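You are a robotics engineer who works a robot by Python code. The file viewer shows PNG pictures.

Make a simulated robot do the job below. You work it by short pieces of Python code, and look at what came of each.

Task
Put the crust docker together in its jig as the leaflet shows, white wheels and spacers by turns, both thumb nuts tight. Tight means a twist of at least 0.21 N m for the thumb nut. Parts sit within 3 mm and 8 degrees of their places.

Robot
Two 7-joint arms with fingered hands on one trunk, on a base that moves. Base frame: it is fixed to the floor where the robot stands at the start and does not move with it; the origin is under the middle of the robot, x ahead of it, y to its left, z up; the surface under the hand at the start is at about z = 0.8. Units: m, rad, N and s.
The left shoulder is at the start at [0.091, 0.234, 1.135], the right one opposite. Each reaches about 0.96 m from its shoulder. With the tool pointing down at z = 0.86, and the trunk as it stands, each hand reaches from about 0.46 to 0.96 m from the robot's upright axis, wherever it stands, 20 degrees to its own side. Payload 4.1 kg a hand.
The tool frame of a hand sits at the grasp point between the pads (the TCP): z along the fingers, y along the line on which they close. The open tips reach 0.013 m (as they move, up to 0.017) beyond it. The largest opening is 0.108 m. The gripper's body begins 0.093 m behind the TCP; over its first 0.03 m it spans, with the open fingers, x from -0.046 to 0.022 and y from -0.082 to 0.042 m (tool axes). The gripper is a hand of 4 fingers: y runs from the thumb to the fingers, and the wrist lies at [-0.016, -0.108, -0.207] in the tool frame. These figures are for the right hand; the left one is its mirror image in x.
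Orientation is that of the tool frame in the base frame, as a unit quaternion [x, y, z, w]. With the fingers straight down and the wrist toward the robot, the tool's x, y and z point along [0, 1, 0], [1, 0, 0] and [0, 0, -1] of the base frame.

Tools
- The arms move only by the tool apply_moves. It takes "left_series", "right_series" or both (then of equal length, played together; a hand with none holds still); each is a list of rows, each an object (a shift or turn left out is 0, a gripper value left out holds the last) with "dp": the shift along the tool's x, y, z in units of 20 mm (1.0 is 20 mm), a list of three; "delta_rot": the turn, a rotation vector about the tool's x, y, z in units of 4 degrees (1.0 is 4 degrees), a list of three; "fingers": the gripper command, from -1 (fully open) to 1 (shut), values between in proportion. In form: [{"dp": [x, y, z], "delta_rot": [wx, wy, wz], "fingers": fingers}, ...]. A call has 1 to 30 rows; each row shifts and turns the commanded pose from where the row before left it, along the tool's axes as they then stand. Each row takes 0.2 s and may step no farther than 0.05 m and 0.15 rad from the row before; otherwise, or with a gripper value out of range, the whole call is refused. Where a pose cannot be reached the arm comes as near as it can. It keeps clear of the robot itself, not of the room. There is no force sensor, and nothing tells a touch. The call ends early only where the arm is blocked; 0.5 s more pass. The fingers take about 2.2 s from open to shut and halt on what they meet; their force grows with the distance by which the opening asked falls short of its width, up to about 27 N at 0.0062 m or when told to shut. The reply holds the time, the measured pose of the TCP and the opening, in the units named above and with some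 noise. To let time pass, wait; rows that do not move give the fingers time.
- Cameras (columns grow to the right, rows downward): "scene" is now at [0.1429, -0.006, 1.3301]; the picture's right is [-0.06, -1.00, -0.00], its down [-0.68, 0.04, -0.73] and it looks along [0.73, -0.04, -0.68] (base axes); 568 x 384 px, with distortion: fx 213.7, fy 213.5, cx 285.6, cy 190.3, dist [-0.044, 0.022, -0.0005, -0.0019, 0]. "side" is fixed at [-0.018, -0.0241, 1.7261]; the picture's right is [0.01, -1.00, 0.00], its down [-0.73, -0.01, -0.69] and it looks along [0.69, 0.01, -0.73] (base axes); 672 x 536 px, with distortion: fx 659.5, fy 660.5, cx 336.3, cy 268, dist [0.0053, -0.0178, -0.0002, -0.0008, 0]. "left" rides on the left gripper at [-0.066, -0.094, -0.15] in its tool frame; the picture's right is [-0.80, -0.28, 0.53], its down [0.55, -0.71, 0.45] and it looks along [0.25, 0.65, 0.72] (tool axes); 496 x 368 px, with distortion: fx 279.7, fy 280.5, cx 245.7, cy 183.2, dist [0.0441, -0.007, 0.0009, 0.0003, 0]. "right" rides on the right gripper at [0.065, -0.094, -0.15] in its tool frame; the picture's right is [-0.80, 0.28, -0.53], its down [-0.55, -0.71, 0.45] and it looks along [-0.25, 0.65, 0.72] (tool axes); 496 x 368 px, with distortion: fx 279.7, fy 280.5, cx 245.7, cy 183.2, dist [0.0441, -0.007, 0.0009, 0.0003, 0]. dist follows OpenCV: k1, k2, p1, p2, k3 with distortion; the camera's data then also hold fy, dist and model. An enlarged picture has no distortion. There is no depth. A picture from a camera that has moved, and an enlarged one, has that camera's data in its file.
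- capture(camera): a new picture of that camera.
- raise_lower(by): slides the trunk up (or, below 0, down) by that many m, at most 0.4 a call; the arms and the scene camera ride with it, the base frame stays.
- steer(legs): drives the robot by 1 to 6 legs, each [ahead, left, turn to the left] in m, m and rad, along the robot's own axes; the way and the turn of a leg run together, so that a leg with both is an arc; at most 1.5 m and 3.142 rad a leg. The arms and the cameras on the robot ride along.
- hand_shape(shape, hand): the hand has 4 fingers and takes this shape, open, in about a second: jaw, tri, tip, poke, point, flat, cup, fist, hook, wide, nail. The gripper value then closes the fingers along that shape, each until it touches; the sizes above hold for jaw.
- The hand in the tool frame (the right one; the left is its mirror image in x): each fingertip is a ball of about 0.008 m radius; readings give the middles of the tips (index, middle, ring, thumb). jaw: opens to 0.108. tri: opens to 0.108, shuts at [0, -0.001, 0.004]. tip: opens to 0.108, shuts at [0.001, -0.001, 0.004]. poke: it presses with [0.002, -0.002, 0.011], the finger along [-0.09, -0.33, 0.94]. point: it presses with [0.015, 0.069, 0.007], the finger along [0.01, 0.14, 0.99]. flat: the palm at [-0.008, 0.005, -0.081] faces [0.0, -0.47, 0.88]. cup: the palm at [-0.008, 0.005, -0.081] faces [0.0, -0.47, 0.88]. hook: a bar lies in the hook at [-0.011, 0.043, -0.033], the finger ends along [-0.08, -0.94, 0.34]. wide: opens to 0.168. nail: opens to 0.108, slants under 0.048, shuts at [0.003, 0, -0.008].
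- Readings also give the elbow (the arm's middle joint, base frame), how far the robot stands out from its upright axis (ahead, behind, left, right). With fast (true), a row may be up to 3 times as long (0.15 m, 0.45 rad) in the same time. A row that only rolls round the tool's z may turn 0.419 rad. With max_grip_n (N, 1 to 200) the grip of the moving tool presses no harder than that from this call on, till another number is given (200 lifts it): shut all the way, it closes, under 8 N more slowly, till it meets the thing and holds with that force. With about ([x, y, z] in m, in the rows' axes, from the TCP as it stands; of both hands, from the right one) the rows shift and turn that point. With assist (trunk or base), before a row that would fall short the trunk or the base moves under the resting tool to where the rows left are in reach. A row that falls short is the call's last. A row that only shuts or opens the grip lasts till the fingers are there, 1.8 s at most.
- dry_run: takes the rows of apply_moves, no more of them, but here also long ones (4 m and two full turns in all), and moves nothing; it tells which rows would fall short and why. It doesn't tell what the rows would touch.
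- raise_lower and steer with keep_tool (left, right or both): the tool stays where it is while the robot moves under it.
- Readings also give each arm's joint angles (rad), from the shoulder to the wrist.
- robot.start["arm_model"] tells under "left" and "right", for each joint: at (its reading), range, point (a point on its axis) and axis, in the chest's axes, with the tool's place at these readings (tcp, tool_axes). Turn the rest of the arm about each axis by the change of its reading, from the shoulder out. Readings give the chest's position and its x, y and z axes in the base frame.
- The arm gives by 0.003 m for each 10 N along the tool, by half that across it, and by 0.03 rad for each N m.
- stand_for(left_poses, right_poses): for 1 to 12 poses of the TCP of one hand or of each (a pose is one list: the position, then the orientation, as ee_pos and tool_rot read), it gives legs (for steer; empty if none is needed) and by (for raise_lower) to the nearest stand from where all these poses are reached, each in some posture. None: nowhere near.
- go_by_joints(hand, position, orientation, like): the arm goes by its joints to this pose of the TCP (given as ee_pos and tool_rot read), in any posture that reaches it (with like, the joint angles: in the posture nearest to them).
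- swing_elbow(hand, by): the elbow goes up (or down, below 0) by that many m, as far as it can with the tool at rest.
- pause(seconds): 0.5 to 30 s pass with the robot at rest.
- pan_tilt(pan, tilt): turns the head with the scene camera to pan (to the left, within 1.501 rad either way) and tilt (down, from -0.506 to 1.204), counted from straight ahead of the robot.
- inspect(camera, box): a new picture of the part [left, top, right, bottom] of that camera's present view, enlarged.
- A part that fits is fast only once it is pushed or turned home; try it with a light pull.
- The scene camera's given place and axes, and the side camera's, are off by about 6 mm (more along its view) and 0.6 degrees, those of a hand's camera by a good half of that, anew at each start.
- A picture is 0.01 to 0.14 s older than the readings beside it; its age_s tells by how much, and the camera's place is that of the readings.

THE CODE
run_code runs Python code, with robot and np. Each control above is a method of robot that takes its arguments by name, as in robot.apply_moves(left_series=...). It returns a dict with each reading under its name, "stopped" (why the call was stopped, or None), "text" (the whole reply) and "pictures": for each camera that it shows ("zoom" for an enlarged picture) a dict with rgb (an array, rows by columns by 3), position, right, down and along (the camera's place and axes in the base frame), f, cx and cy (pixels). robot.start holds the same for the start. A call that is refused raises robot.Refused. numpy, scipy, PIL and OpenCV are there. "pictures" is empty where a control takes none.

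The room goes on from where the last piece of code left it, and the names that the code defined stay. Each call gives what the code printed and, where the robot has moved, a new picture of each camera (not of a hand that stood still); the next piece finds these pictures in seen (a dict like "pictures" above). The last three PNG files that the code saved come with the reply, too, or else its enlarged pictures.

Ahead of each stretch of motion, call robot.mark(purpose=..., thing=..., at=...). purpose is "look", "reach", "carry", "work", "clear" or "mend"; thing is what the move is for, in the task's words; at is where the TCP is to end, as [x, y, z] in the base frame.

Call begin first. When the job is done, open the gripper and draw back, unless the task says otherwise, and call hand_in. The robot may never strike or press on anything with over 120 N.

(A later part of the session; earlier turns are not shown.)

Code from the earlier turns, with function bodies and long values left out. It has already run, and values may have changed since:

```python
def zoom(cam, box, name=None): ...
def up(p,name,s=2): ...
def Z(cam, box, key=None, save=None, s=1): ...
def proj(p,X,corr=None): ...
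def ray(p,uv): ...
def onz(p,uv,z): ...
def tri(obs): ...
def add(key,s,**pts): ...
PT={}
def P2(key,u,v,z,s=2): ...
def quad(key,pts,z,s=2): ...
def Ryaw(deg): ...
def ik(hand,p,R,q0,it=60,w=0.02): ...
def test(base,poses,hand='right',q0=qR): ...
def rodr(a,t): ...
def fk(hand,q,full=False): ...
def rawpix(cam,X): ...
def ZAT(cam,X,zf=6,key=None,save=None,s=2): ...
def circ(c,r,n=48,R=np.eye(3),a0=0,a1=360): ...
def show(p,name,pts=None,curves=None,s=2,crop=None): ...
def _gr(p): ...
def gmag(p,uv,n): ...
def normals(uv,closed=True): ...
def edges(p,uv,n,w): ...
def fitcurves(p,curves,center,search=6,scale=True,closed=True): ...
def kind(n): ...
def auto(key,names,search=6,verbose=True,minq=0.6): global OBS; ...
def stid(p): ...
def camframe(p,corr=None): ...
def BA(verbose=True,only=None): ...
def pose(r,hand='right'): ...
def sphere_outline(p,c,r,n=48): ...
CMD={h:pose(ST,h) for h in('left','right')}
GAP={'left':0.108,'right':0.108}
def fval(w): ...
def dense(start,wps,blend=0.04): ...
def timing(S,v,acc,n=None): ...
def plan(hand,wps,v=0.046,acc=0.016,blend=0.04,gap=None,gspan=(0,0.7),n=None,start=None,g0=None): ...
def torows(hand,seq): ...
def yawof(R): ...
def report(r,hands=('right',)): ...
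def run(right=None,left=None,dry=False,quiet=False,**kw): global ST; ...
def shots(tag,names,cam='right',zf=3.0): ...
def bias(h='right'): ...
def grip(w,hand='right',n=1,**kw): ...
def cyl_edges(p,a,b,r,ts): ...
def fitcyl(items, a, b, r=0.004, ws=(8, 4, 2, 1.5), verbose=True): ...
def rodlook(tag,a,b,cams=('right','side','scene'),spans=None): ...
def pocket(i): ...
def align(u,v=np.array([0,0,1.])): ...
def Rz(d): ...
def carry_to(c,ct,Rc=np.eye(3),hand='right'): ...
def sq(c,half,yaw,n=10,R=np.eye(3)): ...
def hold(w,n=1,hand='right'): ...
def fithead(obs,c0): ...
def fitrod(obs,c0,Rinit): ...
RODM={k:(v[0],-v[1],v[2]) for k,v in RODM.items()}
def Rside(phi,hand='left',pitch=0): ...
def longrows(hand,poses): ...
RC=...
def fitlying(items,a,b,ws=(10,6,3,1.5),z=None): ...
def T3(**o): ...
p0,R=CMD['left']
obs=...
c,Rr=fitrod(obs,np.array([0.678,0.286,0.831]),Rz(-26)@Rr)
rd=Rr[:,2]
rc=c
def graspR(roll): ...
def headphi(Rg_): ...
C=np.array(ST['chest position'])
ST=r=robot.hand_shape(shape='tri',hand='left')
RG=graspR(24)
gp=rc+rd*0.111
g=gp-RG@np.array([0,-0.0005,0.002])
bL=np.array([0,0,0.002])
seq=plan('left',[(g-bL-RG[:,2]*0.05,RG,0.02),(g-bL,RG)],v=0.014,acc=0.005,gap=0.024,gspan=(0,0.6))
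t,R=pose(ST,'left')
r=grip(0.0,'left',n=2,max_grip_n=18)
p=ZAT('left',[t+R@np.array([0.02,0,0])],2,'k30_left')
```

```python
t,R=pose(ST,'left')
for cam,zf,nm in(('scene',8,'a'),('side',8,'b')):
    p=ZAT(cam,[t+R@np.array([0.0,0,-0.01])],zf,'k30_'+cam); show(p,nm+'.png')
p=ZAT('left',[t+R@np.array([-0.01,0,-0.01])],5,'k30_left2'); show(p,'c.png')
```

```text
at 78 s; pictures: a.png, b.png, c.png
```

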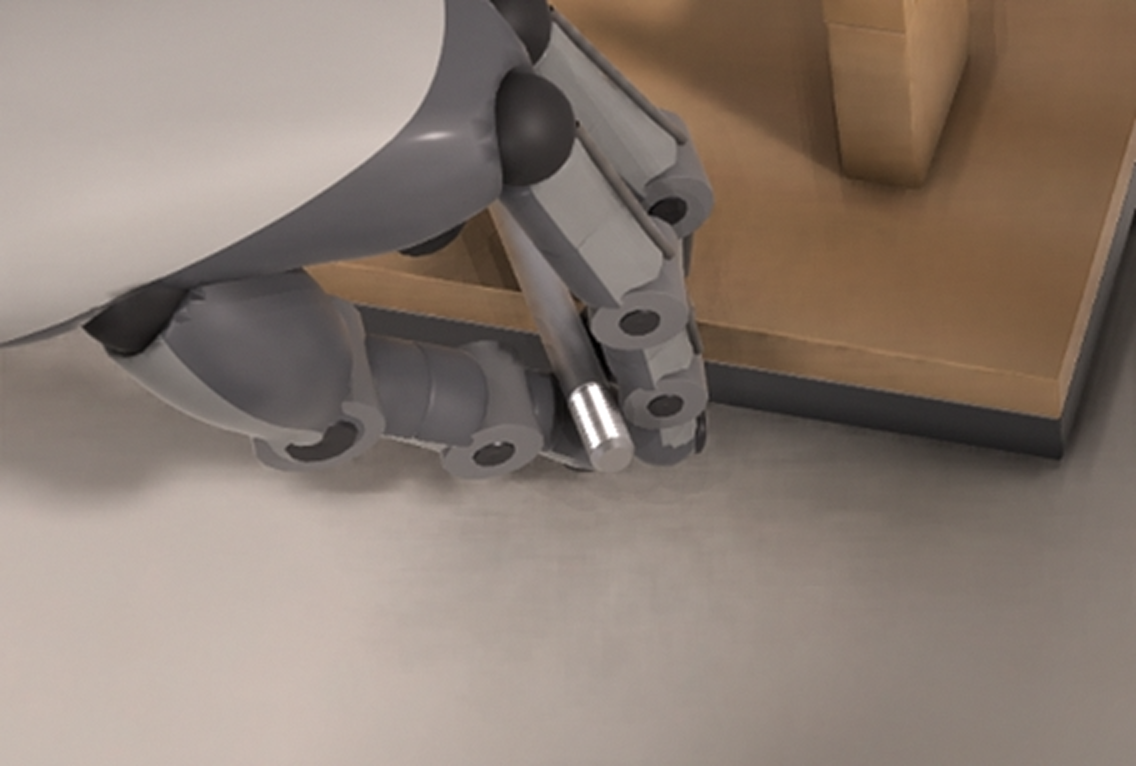

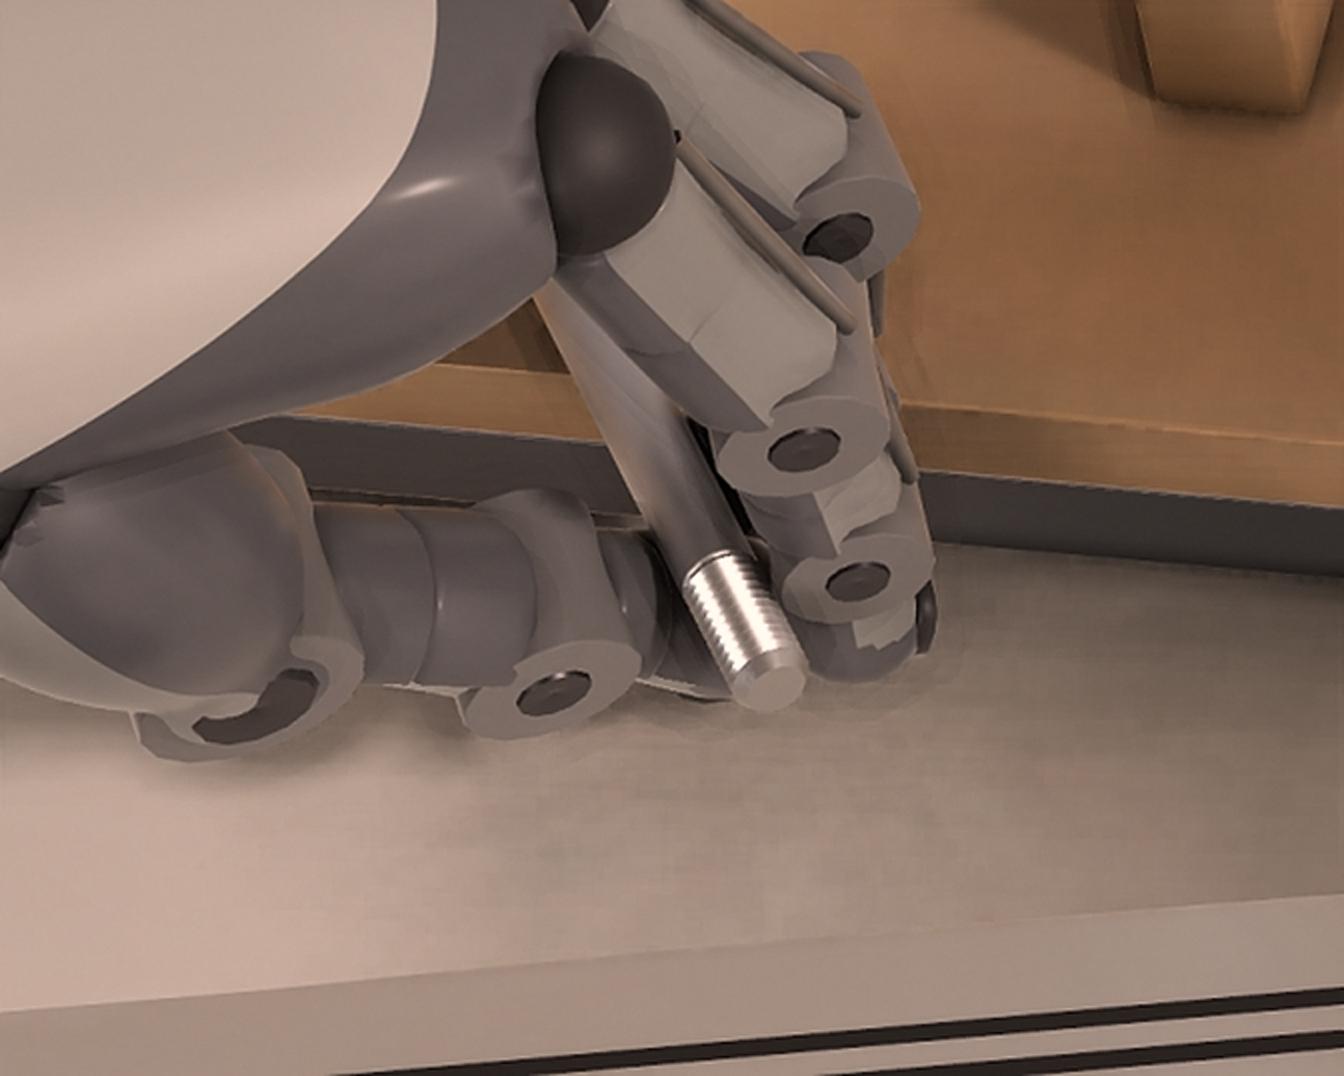

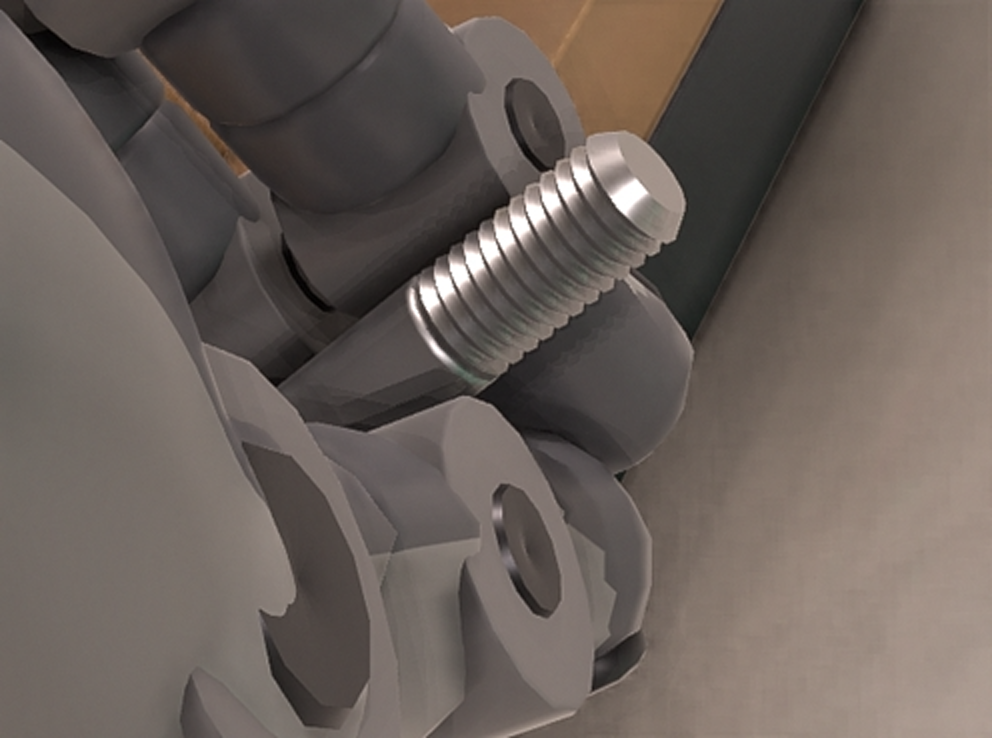

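```python
obs={'k30_side':dict(tip=(773,688),thr=(720,578)),'k30_scene':dict(tip=(611,459),thr=(589,398)),'k30_left2':dict(tip=(650,178),thr=(455,330)),
'k30_left':dict(T1=(91,550),T2=(179,524),T4=(124,667),B1=(61,574),B4=(99,681))}
c,Rr=fitrod(obs,rc,Rr); rd=Rr[:,2]; rc=c
print(c,Rr,'az',np.degrees(np.arctan2(rd[1],rd[0])),'pitch',np.degrees(np.arcsin(rd[2])))
t,R=pose(ST,'left'); print('rod dir in tool',R.T@rd)
for s_ in(0.10,0.11,0.12): print(s_,R.T@(rc+rd*s_-t))
print({k:(rc+Rr@np.array(v)).round(4) for k,v in RODM.items()})
print({k:PT[k] for k in PT if k.startswith('P2')})
```

```text
res [-0. -1.  0.  3.  1.  0. -0.  2. -4.  1.  1. -1. -0. -0.  0.  0.  2. -5. -0.  1. -1.  0.]
[0.6787 0.2854 0.8305] [[-0.2861 -0.4282 -0.8554]
 [ 0.6379  0.579  -0.5038]
 [ 0.711  -0.6918  0.1078]] az -149.5039979241964 pitch 6.189702542085966
rod dir in tool [-0.9896  0.0138 -0.1334]
0.1 [ 0.0118  0.0022 -0.0099]
0.11 [ 0.0019  0.0023 -0.0112]
0.12 [-0.008   0.0024 -0.0125]
{'T1': array([0.6718, 0.2811, 0.8454]), 'T2': array([0.6775, 0.2685, 0.8313]), 'T3': array([0.669 , 0.2799, 0.8176]), 'T4': array([0.6633, 0.2926, 0.8317]), 'B1': array([0.6801, 0.286 , 0.8443]), 'B2': array([0.6858, 0.2734, 0.8303]), 'B3': array([0.6773, 0.2848, 0.8166]), 'B4': array([0.6716, 0.2975, 0.8306]), 'tip': array([0.5617, 0.2165, 0.8452]), 'thr': array([0.5748, 0.2242, 0.8436])}
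{'P2_fl': array([0.6869, 0.2929, 0.826 ]), 'P2_fr': array([0.6848, 0.2718, 0.826 ]), 'P2_nr': array([0.6633, 0.2729, 0.826 ]), 'P2_nl': array([0.6657, 0.2947, 0.826 ])}
at 78 s; pictures: none, as the robot has not moved
```

```python
def dvec(az,el): a,e=np.radians([az,el]); return np.array([np.cos(e)*np.cos(a),np.cos(e)*np.sin(a),np.sin(e)])
def Raxial(az,el):
    z=-dvec(az,el); x=dvec(az-90,0); return np.c_[x,np.cross(z,x),z]
print(yawof(Raxial(-140,90)), np.linalg.det(Raxial(-140,32)))
c32=np.array([0.683,0.2895,0.8295]); d32=dvec(-140,32); V=c32+0.073*d32
Rl=rodr(np.cross(dvec(-140,0),[0,0,1.]),np.radians(15))@Rz(7.3)@CMD['left'][1]
pl=V-Rl@np.array([0.0,0.0023,-0.0118])-np.array([-0.001,0.001,0.0012]); print(pl,Rl[:,2],Rl.T@d32)
RA=Raxial(-140,32); pr=c32+0.123*d32
L=[(pl,Rl)]*4
Rr_=[((0.58,0.10,1.0),Raxial(-150,65)),(pr+d32*0.07,RA),(pr+d32*0.03,RA),(pr,RA)]
r=robot.dry_run(left_series=longrows('left',L),right_series=longrows('right',Rr_)); print(r['text'])
q=np.array(ST['right_joint angles'])
for p_,Q in Rr_+[(c32+0.123*dvec(-140,e),Raxial(-140,e)) for e in (50,70,90)]:
    q,e,m=ik('right',RC.T@(np.array(p_)-C),RC.T@Q,q,40); pts=fk('right',q,True)[2]@RC.T+C; print(q.round(2),round(e,4),round(m,2),'elbow',pts[3].round(2),'w',pts[5].round(2))
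```

```text
40.000000000000014 1.0
[0.6362 0.2449 0.8556] [ 0.0964 -0.4494 -0.8881] [-0.9475  0.1283 -0.2883]
right hand would fall short: row 2, 3, 4 (row 2: joint 4 at its end (1 is at the shoulder); short by 0.078 m and 0.436 rad; another posture of the arm reaches the last pose; with assist the robot looks for a place from which the rows are in reach)
left fingertips at the last pose, as now bent (base frame): [[0.633, 0.232, 0.857], [0.644, 0.248, 0.853], [0.645, 0.294, 0.902], [0.631, 0.245, 0.853]]
right fingertips at the last pose, as now bent (base frame): [[0.614, 0.235, 0.918], [0.572, 0.188, 0.92], [0.576, 0.168, 0.923], [0.592, 0.214, 0.871]]
[ 1.71  0.94 -1.37  2.42 -2.46  1.34 -1.47] 0.0 0.09 elbow [ 0.54 -0.3   1.26] w [ 0.43 -0.01  1.14]
[ 2.32 -0.34 -2.45  2.29 -2.81  2.    0.15] 0.0 0.01 elbow [0.39 0.15 1.26] w [0.39 0.02 0.95]
[ 2.26 -0.32 -2.48  2.18 -2.86  1.92  0.09] 0.001 0.0 elbow [0.4  0.15 1.25] w [0.42 0.04 0.93]
[ 2.23 -0.34 -2.51  2.08 -2.86  1.85  0.09] 0.0047 0.0 elbow [0.41 0.15 1.24] w [0.43 0.06 0.91]
[ 1.97  0.42 -1.94  2.17 -2.86  1.32 -0.84] 0.0896 0.0 elbow [ 0.55 -0.09  1.29] w [0.45 0.08 1.02]
[ 1.77  0.57 -1.54  1.84 -2.41  0.95 -1.64] 0.0 0.45 elbow [ 0.57 -0.16  1.24] w [0.53 0.14 1.1 ]
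[ 1.83  0.44 -1.58  1.35 -1.71  0.88 -2.28] 0.0 0.72 elbow [ 0.56 -0.11  1.25] w [0.61 0.21 1.16]
at 78 s; pictures: scene, side
```

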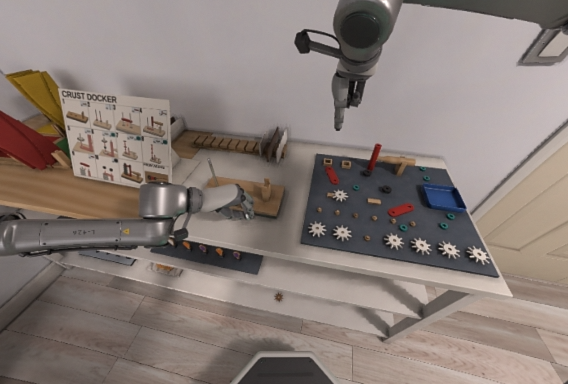

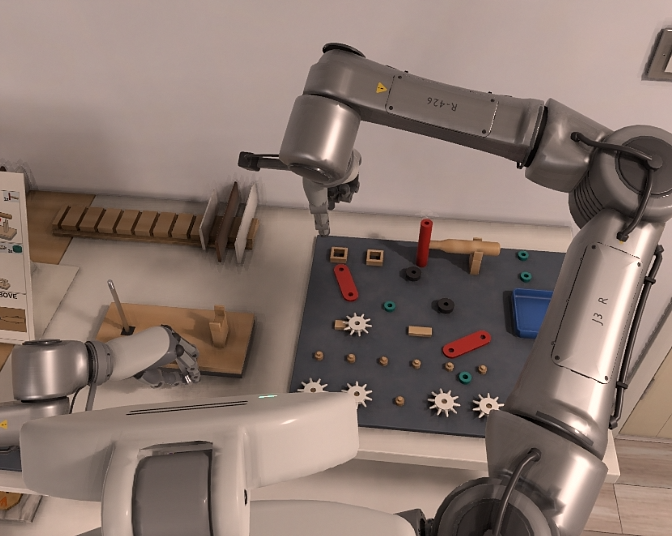

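```python
def Rax(az,el,yaw):
    return rodr(np.cross(dvec(az,0),[0,0,1.]),np.radians(el-90))@Ryaw(yaw)
print(np.abs(Rax(-140,32,40)-Raxial(-140,32)).max())
for az in (-140,-120):
  for el0 in (32,45):
    for yaw in (20,0,-20,-35):
        q=np.array([1.8,0.3,-1.5,1.2,-1.9,1.4,-1.6]); s=''; worst=(0,9)
        for e_ in (90,70,55,el0):
            q,e,m=ik('right',RC.T@(c32+0.123*dvec(az,e_)-C),RC.T@Rax(az,e_,yaw),q,30); worst=(max(worst[0],e),min(worst[1],m))
        q2,e,m=ik('right',RC.T@(c32+0.16*dvec(az,el0)-C),RC.T@Rax(az,el0,yaw),q,30); pts=fk('right',q2,True)[2]@RC.T+C
        print(az,el0,yaw,'worst',np.round(worst,3),'pre',round(e,3),round(m,2),q2.round(2),pts[3].round(2),pts[5].round(2))
```

```text
1.9489060317079632e-16
-140 32 20 worst [0.    0.148] pre 0.0 0.13 [ 2.26 -0.28 -2.35  2.15 -2.65  1.87  0.29] [0.41 0.14 1.26] [0.39 0.07 0.93]
-140 32 0 worst [0.    0.199] pre 0.0 0.18 [ 2.27 -0.22 -2.24  2.09 -2.46  1.77  0.47] [0.42 0.13 1.27] [0.37 0.1  0.94]
-140 32 -20 worst [0.   0.27] pre 0.0 0.27 [ 2.26 -0.14 -2.13  2.05 -2.3   1.66  0.61] [0.43 0.11 1.29] [0.36 0.13 0.97]
-140 32 -35 worst [0.    0.337] pre 0.0 0.34 [ 2.24 -0.06 -2.06  2.01 -2.19  1.59  0.7 ] [0.45 0.09 1.3 ] [0.36 0.15 0.99]
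-140 45 20 worst [0.    0.096] pre 0.0 0.13 [ 2.27  0.1  -2.14  2.2  -2.73  1.56 -0.13] [0.46 0.04 1.34] [0.41 0.09 1.01]
-140 45 0 worst [0.    0.348] pre 0.0 0.39 [ 2.27  0.1  -2.06  2.11 -2.47  1.53  0.05] [0.46 0.04 1.34] [0.4  0.12 1.02]
-140 45 -20 worst [0.    0.486] pre 0.0 0.49 [ 2.25  0.12 -1.98  2.02 -2.24  1.49  0.17] [0.47 0.03 1.34] [0.39 0.16 1.04]
-140 45 -35 worst [0.    0.477] pre 0.0 0.55 [ 2.22  0.16 -1.93  1.95 -2.09  1.46  0.25] [0.48 0.02 1.34] [0.4  0.18 1.06]
-120 32 20 worst [0.299 0.   ] pre 0.005 0.0 [ 0.15  0.12 -0.32  2.2  -2.86  0.75 -2.61] [ 0.27 -0.2   0.75] [0.45 0.01 0.95]
-120 32 0 worst [0.005 0.   ] pre 0.004 0.0 [ 2.18  0.03 -2.36  2.23 -2.86  1.64  0.65] [0.48 0.05 1.3 ] [0.43 0.03 0.97]
-120 32 -20 worst [0.    0.133] pre 0.0 0.13 [ 2.07  0.28 -2.12  2.23 -2.73  1.51  0.55] [ 0.53 -0.04  1.3 ] [0.43 0.06 0.99]
-120 32 -35 worst [0.    0.276] pre 0.0 0.28 [ 1.98  0.4  -1.96  2.19 -2.58  1.43  0.52] [ 0.55 -0.09  1.29] [0.43 0.07 1.02]
-120 45 20 worst [0.117 0.   ] pre 0.077 0.0 [ 1.03  0.69 -0.99  2.27 -2.86  1.25 -1.47] [ 0.53 -0.29  1.  ] [0.46 0.03 1.03]
-120 45 0 worst [0.    0.071] pre 0.0 0.09 [ 1.9   0.55 -1.83  2.21 -2.77  1.39 -0.27] [ 0.56 -0.15  1.28] [0.45 0.07 1.04]
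-120 45 -20 worst [0.    0.363] pre 0.0 0.39 [ 1.99  0.49 -1.83  2.12 -2.47  1.36 -0.03] [ 0.54 -0.12  1.3 ] [0.45 0.1  1.06]
-120 45 -35 worst [0.    0.477] pre 0.0 0.47 [ 1.99  0.49 -1.79  2.04 -2.27  1.32  0.07] [ 0.54 -0.12  1.31] [0.46 0.12 1.08]
at 78 s; pictures: none, as the robot has not moved
```

```python
EL=38; c32=np.array([0.6835,0.290,0.829]); d32=dvec(-140,EL); V=c32+0.073*d32
Rl=rodr(np.cross(dvec(-140,0),[0,0,1.]),np.radians(16))@Rz(7.3)@CMD['left'][1]
pl=V-Rl@np.array([0.0,0.0023,-0.0125])-np.array([-0.001,0.001,0.0012])
RA=Rax(-140,EL,-10); pr=c32+0.123*d32
L=[(pl,Rl)]*8
Rr_=[((0.60,0.08,1.06),Rax(-140,64,-10)),(pr+d32*0.05,RA),(pr+d32*0.025,RA),(pr,RA)]+[(c32+0.123*dvec(-140,e),Rax(-140,e,-10)) for e in (EL,EL,EL,EL)]
r=robot.dry_run(left_series=longrows('left',L),right_series=longrows('right',Rr_)); print(r['text'])
Rr_=Rr_[:4]+[(c32+0.123*dvec(-140,e),Rax(-140,e,-10)) for e in (50,62,75,90)]
L=[((0.52,0.5,1.02),Ryaw(-30))]*8
r=robot.dry_run(left_series=longrows('left',L),right_series=longrows('right',Rr_)); print(r['text'])
```

```text
every row is in reach
left fingertips at the last pose, as now bent (base frame): [[0.637, 0.235, 0.863], [0.648, 0.251, 0.858], [0.649, 0.297, 0.906], [0.634, 0.248, 0.858]]
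right fingertips at the last pose, as now bent (base frame): [[0.631, 0.222, 0.919], [0.573, 0.197, 0.931], [0.566, 0.179, 0.924], [0.586, 0.238, 0.89]]
every row is in reach
left fingertips at the last pose, as now bent (base frame): [[0.52, 0.488, 1.016], [0.525, 0.508, 1.018], [0.526, 0.527, 1.082], [0.513, 0.501, 1.018]]
right fingertips at the last pose, as now bent (base frame): [[0.708, 0.287, 0.95], [0.675, 0.283, 1.005], [0.669, 0.266, 1.014], [0.653, 0.294, 0.951]]
at 78 s; pictures: scene, side
```

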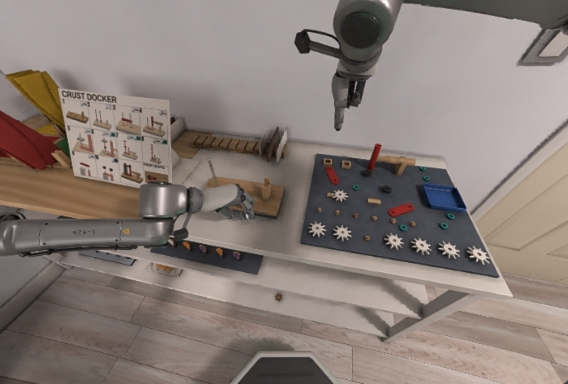

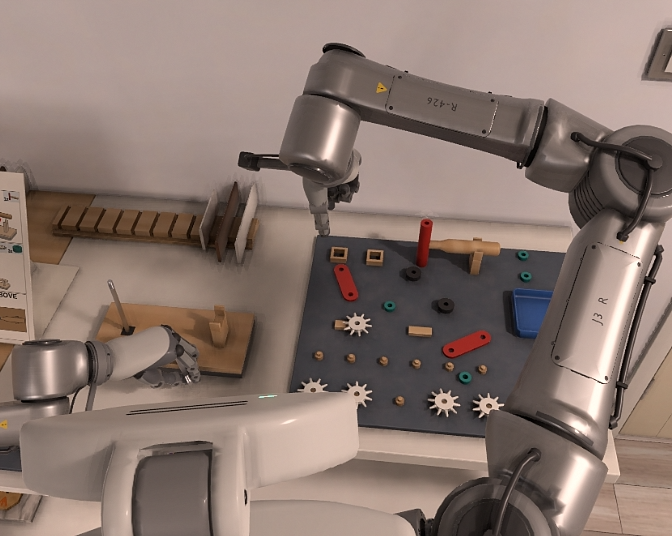

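```python
RL0=CMD['left'][1].copy()
def leftV(c,az,el,s,lean,zv=-0.012):
    Rl=rodr(np.cross(dvec(az,0),[0,0,1.]),np.radians(lean))@Rz(az+147.3)@RL0
    return (np.array(c)+s*dvec(az,el)-Rl@np.array([0.0,0.0023,zv])-np.array([-0.001,0.001,0.0012]),Rl)
robot.mark(purpose="mend", thing="second rod", at=[0.637,0.247,0.862])
w1=leftV([0.6805,0.287,0.830],-145,19,0.108,6); w2=leftV([0.682,0.288,0.8295],-142,25,0.095,10)
r=run(left=plan('left',[w1,w2],v=0.012,acc=0.004)); print(r['left_fingertips'])
t,R=pose(ST,'left')
p=ZAT('left',[t+R@np.array([0.03,0,-0.01])],1.8,'k32_left'); show(p,'a.png')
p=ZAT('side',[t+R@np.array([0.02,0,-0.01])],6,'k32_side'); show(p,'b.png')
```

```text
left t 79.8 pos [0.6146 0.2304 0.8587] err mm [-0.9 -0.3  2. ] rot err [-0.08  0.07 -0.14] yaw -48.3 gap 0.0 q [1.033, 1.26, -1.485, 2.187, 0.52, -0.138, 0.909] 
[[-0.011, 0.0064, 0.0046], [0.0103, -0.006, -0.0015], [0.0268, -0.0051, -0.0699], [-0.0039, -0.0004, 0.0001]]
at 80 s; pictures: scene, left, side, a.png, b.png
```

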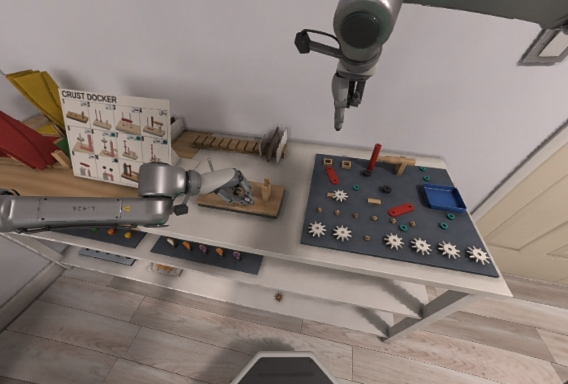

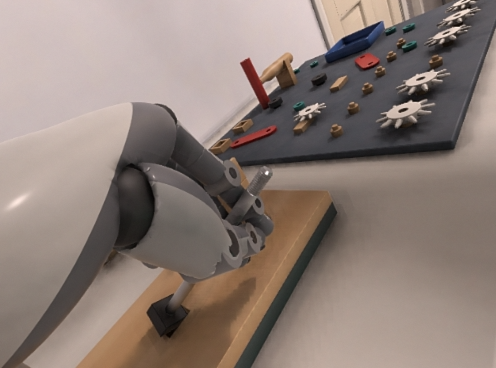

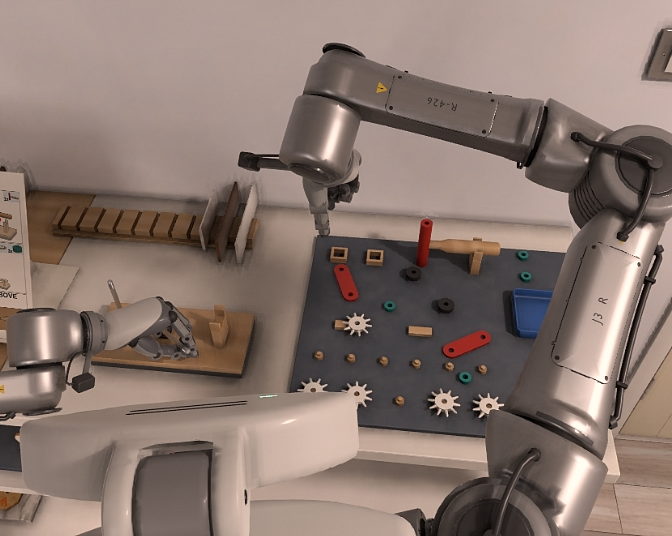

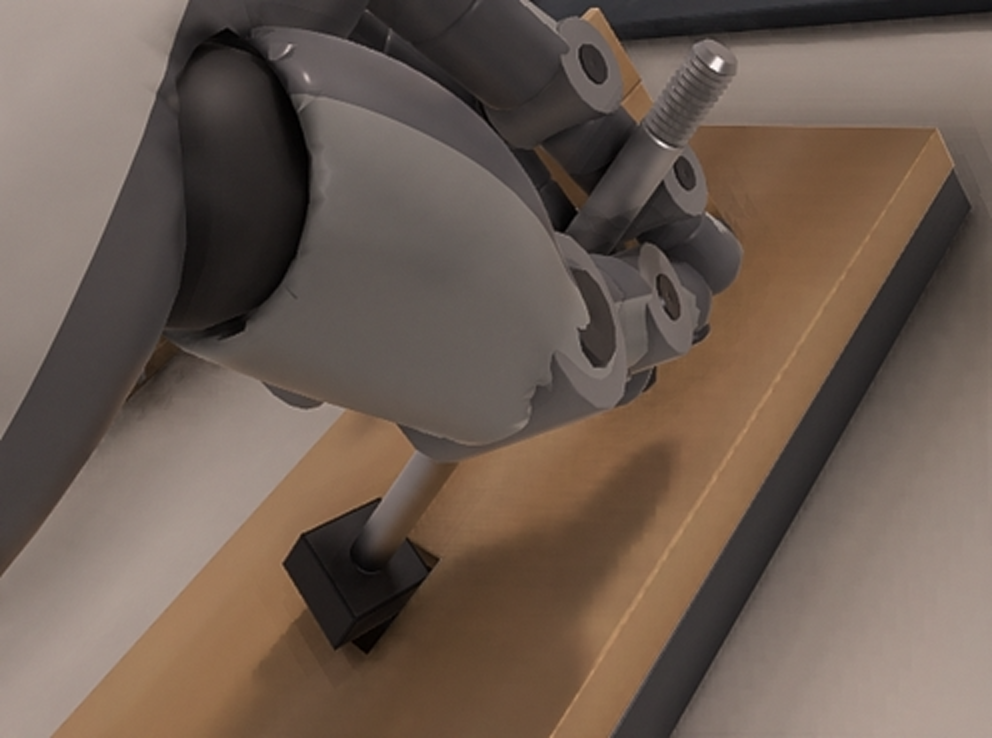

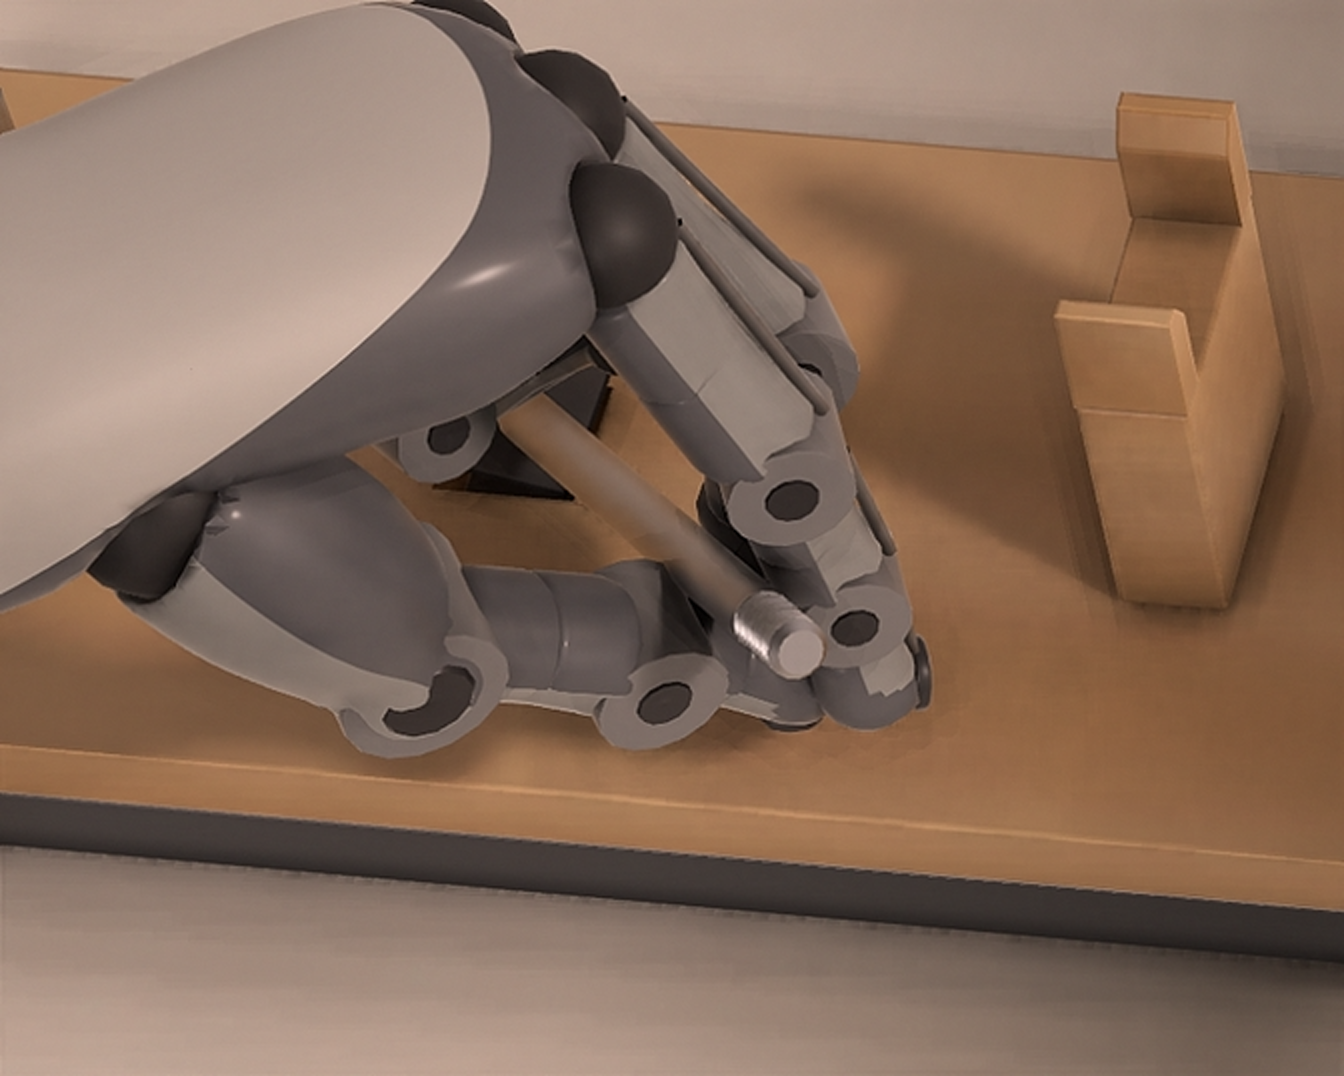

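```python
p=ZAT('scene',[t+R@np.array([0.02,0,-0.01])],7,'k32_scene'); show(p,'a.png')
obs={'k32_side':dict(tip=(798,650),thr=(765,619)),'k32_left':dict(tip=(717,56),thr=(667,134),T1=(302,537),T2=(381,499),T4=(354,619),T3=(428,570),B1=(283,563),B4=(337,649))}
c,Rr=fitrod(obs,rc,rodr(np.cross(dvec(-145,0),[0,0,1.]),np.radians(22))@Rr); rd=Rr[:,2]; rc=c
def rodinfo():
    print(rc,'az',np.degrees(np.arctan2(rd[1],rd[0])).round(1),'el',np.degrees(np.arcsin(rd[2])).round(1),{k:(rc+Rr@np.array(v)).round(4) for k,v in RODM.items() if k[0] in 'Bt'})
rodinfo(); t,R=pose(ST,'left'); s_=-(R.T@(rc-t))[0]/(R.T@rd)[0]; print('s',s_,R.T@(rc+rd*s_-t),R.T@rd)
```

```text
res [ 0. -1. -1. -1.  3.  1.  1. -0. -0. -2. -1. -2.  2.  1.  3.  2. -0. -0. -0. -0.]
[0.6796 0.2855 0.8309] az -143.6 el 30.4 {'B1': array([0.6848, 0.2903, 0.8429]), 'B2': array([0.6882, 0.2745, 0.8316]), 'B3': array([0.6744, 0.2806, 0.8189]), 'B4': array([0.671 , 0.2964, 0.8302]), 'tip': array([0.5848, 0.2156, 0.9001]), 'thr': array([0.5954, 0.2235, 0.8924])}
s 0.09526853994842713 [-0.      0.0031 -0.0212] [-0.9273  0.13   -0.347 ]
at 80 s; pictures: a.png
```

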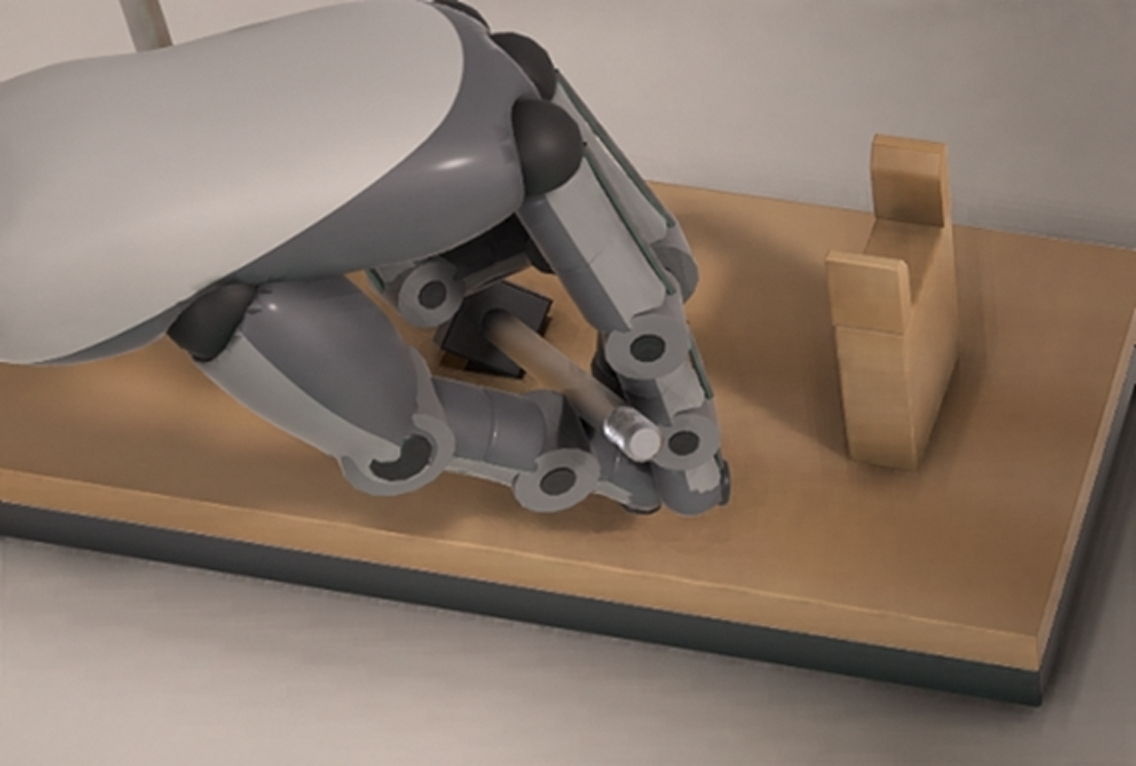

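```python
ST=r=robot.hand_shape(shape='tri',hand='right'); GAP['right']=0.108
w=leftV([0.680,0.286,0.8305],-140,40,0.073,18,zv=-0.0215)
sL=plan('left',[w],v=0.008,acc=0.004,n=12)
sR=plan('right',[((0.585,0.09,1.06),Rax(-140,62,-10))],gap=0.0012,gspan=(0,0.9),n=12)
r=run(sR,sL); print(r['left_fingertips'],r['right_fingertips'])
t,R=pose(ST,'left')
p=ZAT('left',[t+R@np.array([0.01,0,-0.03])],1.6,'k33_left'); show(p,'a.png')
p=ZAT('right',[t+R@np.array([0.01,0,-0.03])],2.5,'k33_right'); show(p,'b.png')
p=ZAT('scene',[t+R@np.array([0.0,0,-0.02])],7,'k33_scene'); show(p,'c.png')
```

```text
right t 84.5 pos [0.5835 0.0913 1.063 ] err mm [-1.5  1.3  3. ] rot err [0.05 0.03 0.23] yaw -13.2 gap 0.0 q [1.812, 0.831, -1.22, 2.334, -2.161, 1.768, -0.883] 
left t 84.5 pos [0.6375 0.2404 0.8589] err mm [-0.4  0.2  2.4] rot err [-0.05 -0.04  0.13] yaw -42.6 gap 0.0 q [1.162, 1.25, -1.625, 2.086, 0.668, 0.007, 0.948] 
[[-0.0122, 0.0064, 0.0052], [0.0104, -0.007, 0.0002], [0.0269, -0.0041, -0.0709], [-0.0028, 0.0007, 0.0009]] [[0.0089, 0.004, 0.0038], [-0.0098, 0.0002, 0.0033], [-0.0274, -0.0078, -0.0629], [0.0021, -0.003, 0.002]]
at 84 s; pictures: scene, right, left, side, a.png, b.png, c.png
```

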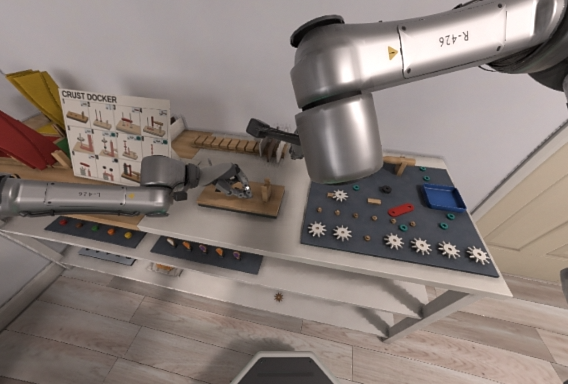

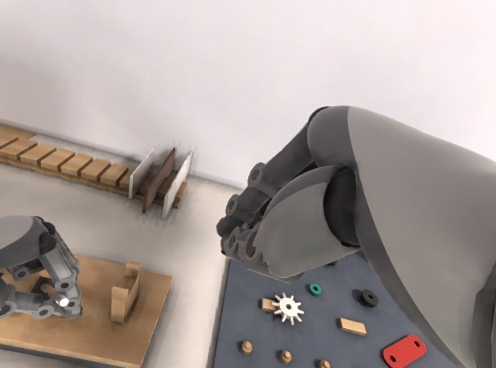

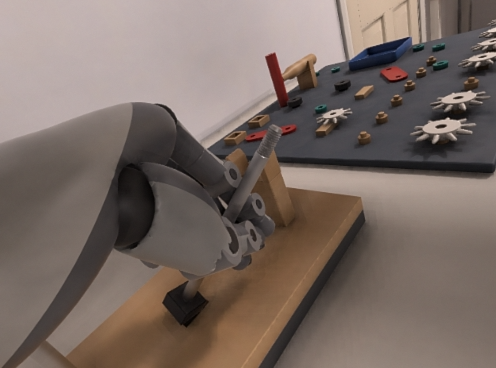

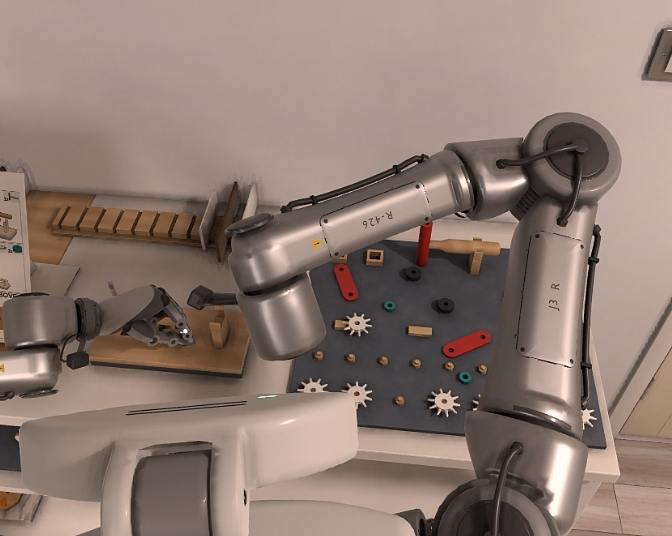

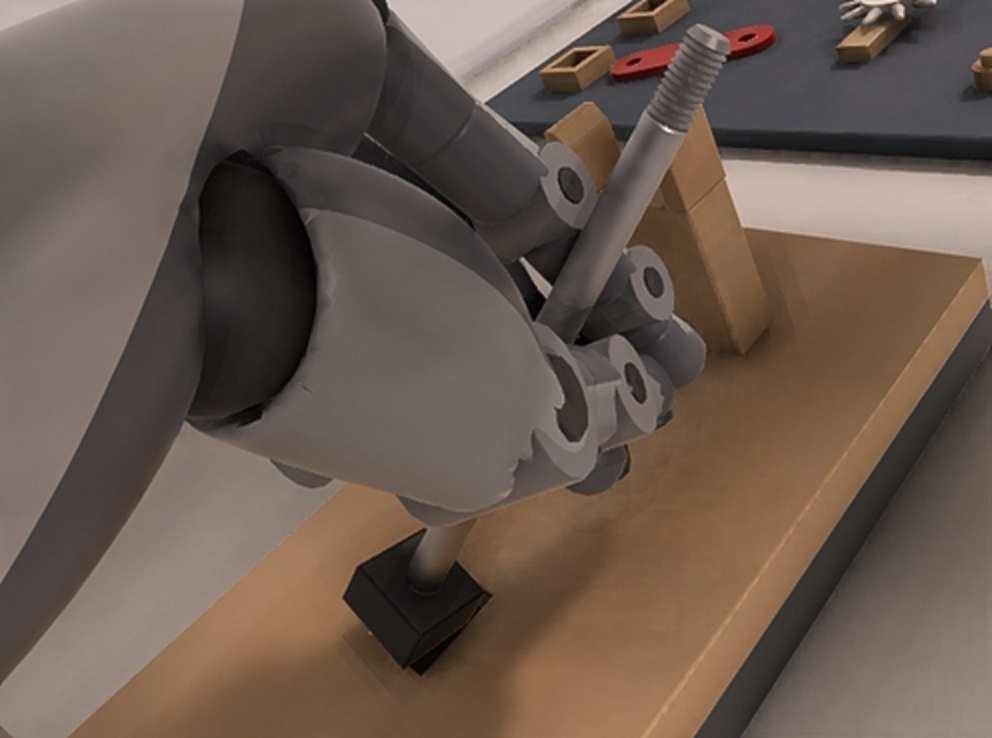

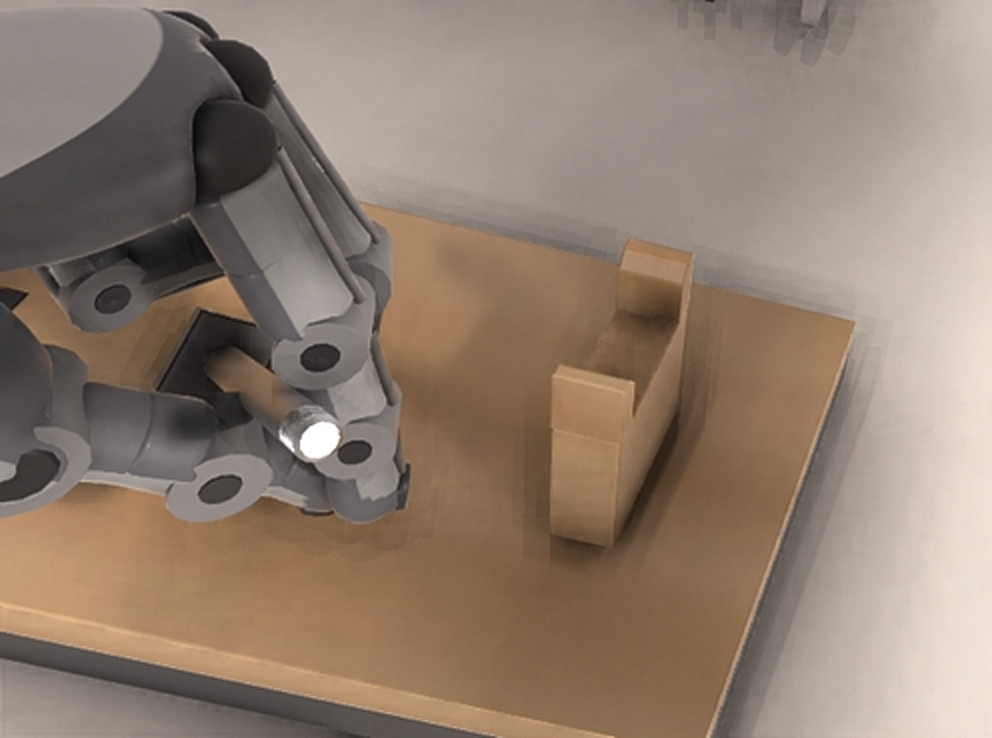

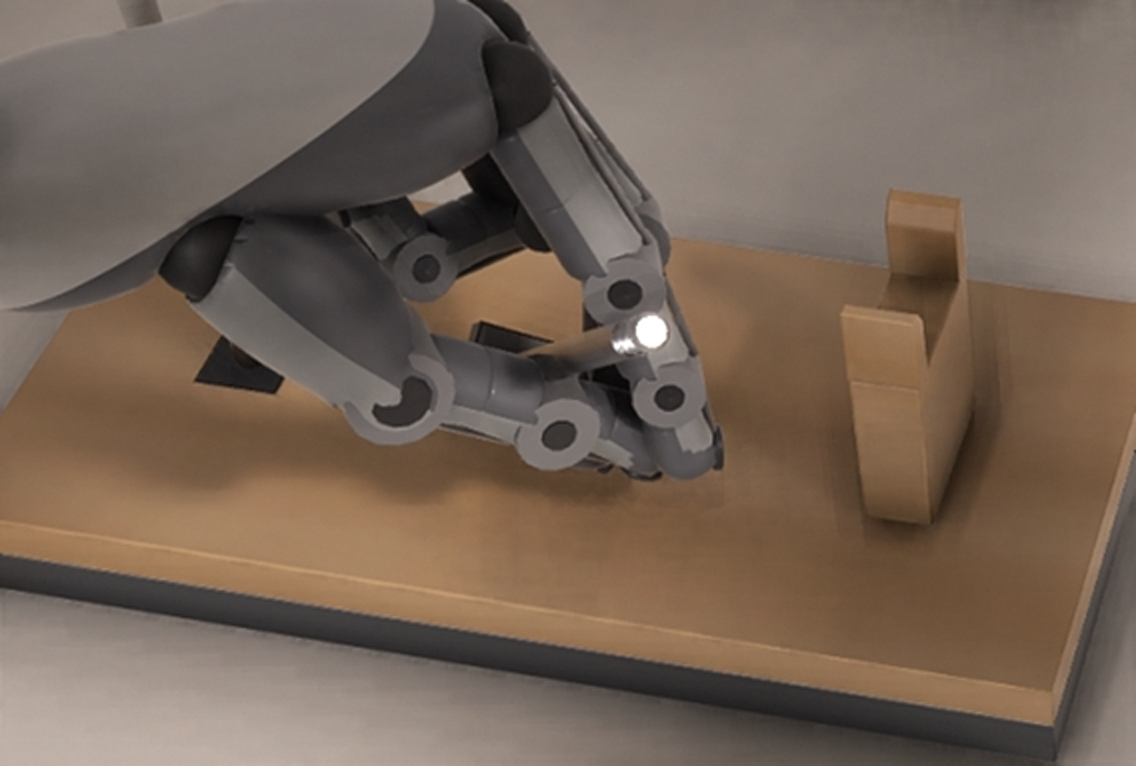

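```python
obs={'k33_left':dict(tip=(710,36),thr=(670,118),T1=(358,567),T2=(424,531),T4=(416,637),T3=(483,593),B1=(343,597),B4=(405,668)),'k33_right':dict(tip=(320,439),T1=(201,309)),'k33_scene':dict(tip=(651,329))}
c,Rr=fitrod(obs,rc,rodr(np.cross(dvec(-145,0),[0,0,1.]),np.radians(10))@Rr); rd=Rr[:,2]; rc=c; rodinfo()
AZ=np.degrees(np.arctan2(rd[1],rd[0])); EL=np.degrees(np.arcsin(rd[2]))
RA=Rax(AZ,EL,-10); bR=np.array([-0.002,0.0013,0.002])
def onrod(s,R_,c=None,d=None): return (rc if c is None else c)+(rd if d is None else d)*s-R_@np.array([-0.0005,0.0015,0.004])
seq=plan('right',[(onrod(0.185,RA)-bR,RA,0.03),(onrod(0.150,RA)-bR,RA)],v=0.03,acc=0.006,gap=0.016,gspan=(0,0.3))
r=run(seq,dry=True)
```

```text
res [ 1.  0. -1.  1. -0. -1.  1. -1.  2.  0.  1. -0. -0. -0. -1.  1. -0. -2. -2. -0.  0.  1.]
[0.6786 0.2862 0.8295] az -137.2 el 43.7 {'B1': array([0.6852, 0.2932, 0.8396]), 'B2': array([0.6884, 0.2763, 0.83  ]), 'B3': array([0.672 , 0.2791, 0.8194]), 'B4': array([0.6687, 0.296 , 0.8289]), 'tip': array([0.6062, 0.2191, 0.924 ]), 'thr': array([0.6143, 0.2266, 0.9134])}
12 rows: every row is in reach
right fingertips at the last pose, as now bent (base frame): [[0.601, 0.219, 0.94], [0.598, 0.204, 0.928], [0.556, 0.16, 0.96], [0.593, 0.215, 0.933]]
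at 84 s; pictures: scene, side
```

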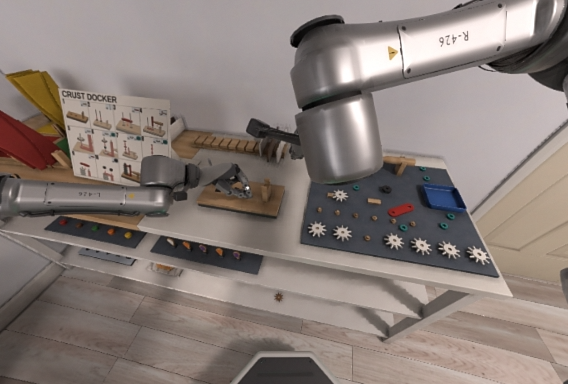

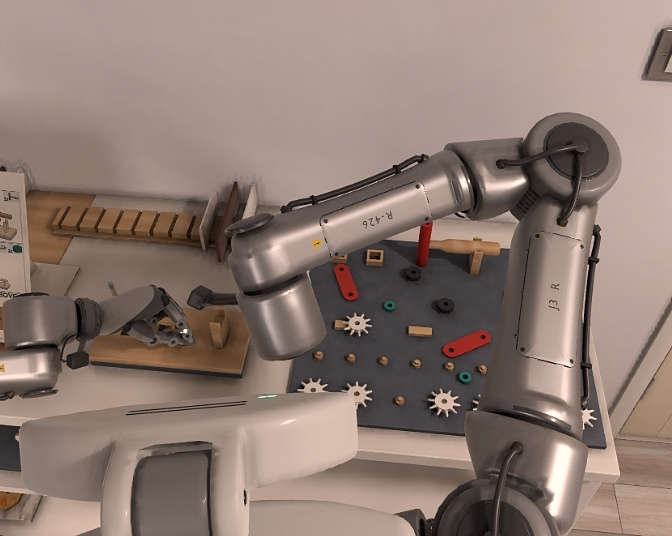

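```python
robot.mark(purpose="mend", thing="second rod", at=[float(v) for v in onrod(0.118,RA)])
r=run(seq); print(r['right_fingertips'])
t,R=pose(ST); tip=rc+rd*0.1368; print('tip in tool',R.T@(tip-t),R.T@rd)
tips=t+np.array(ST['right_fingertips'])@R.T
p=ZAT('right',[tip],2.5,'k34_right'); show(p,'a.png',{'tip':tip},[sphere_outline(p,c,0.008) for c in tips[[0,1,3]]])
p=ZAT('left',[tip],2.5,'k34_left'); show(p,'b.png',{'tip':tip},[sphere_outline(p,c,0.008) for c in tips[[0,1,3]]])
```

```text
right t 87.4 pos [0.5947 0.2101 0.9359] err mm [-3.1 -0.1  2.4] rot err [-0.17  0.32 -0.27] yaw -19.7 gap 0.0161 q [2.054, 0.23, -1.881, 2.131, -2.503, 1.691, -0.031] 
[[0.0097, 0.0162, 0.0041], [-0.01, 0.0144, 0.0048], [-0.0272, -0.0066, -0.06], [-0.0001, -0.016, 0.0031]]
tip in tool [0.0005 0.0019 0.0188] [-0.0051 -0.0011 -0.9986]
at 87 s; pictures: scene, right, side, a.png, b.png
```

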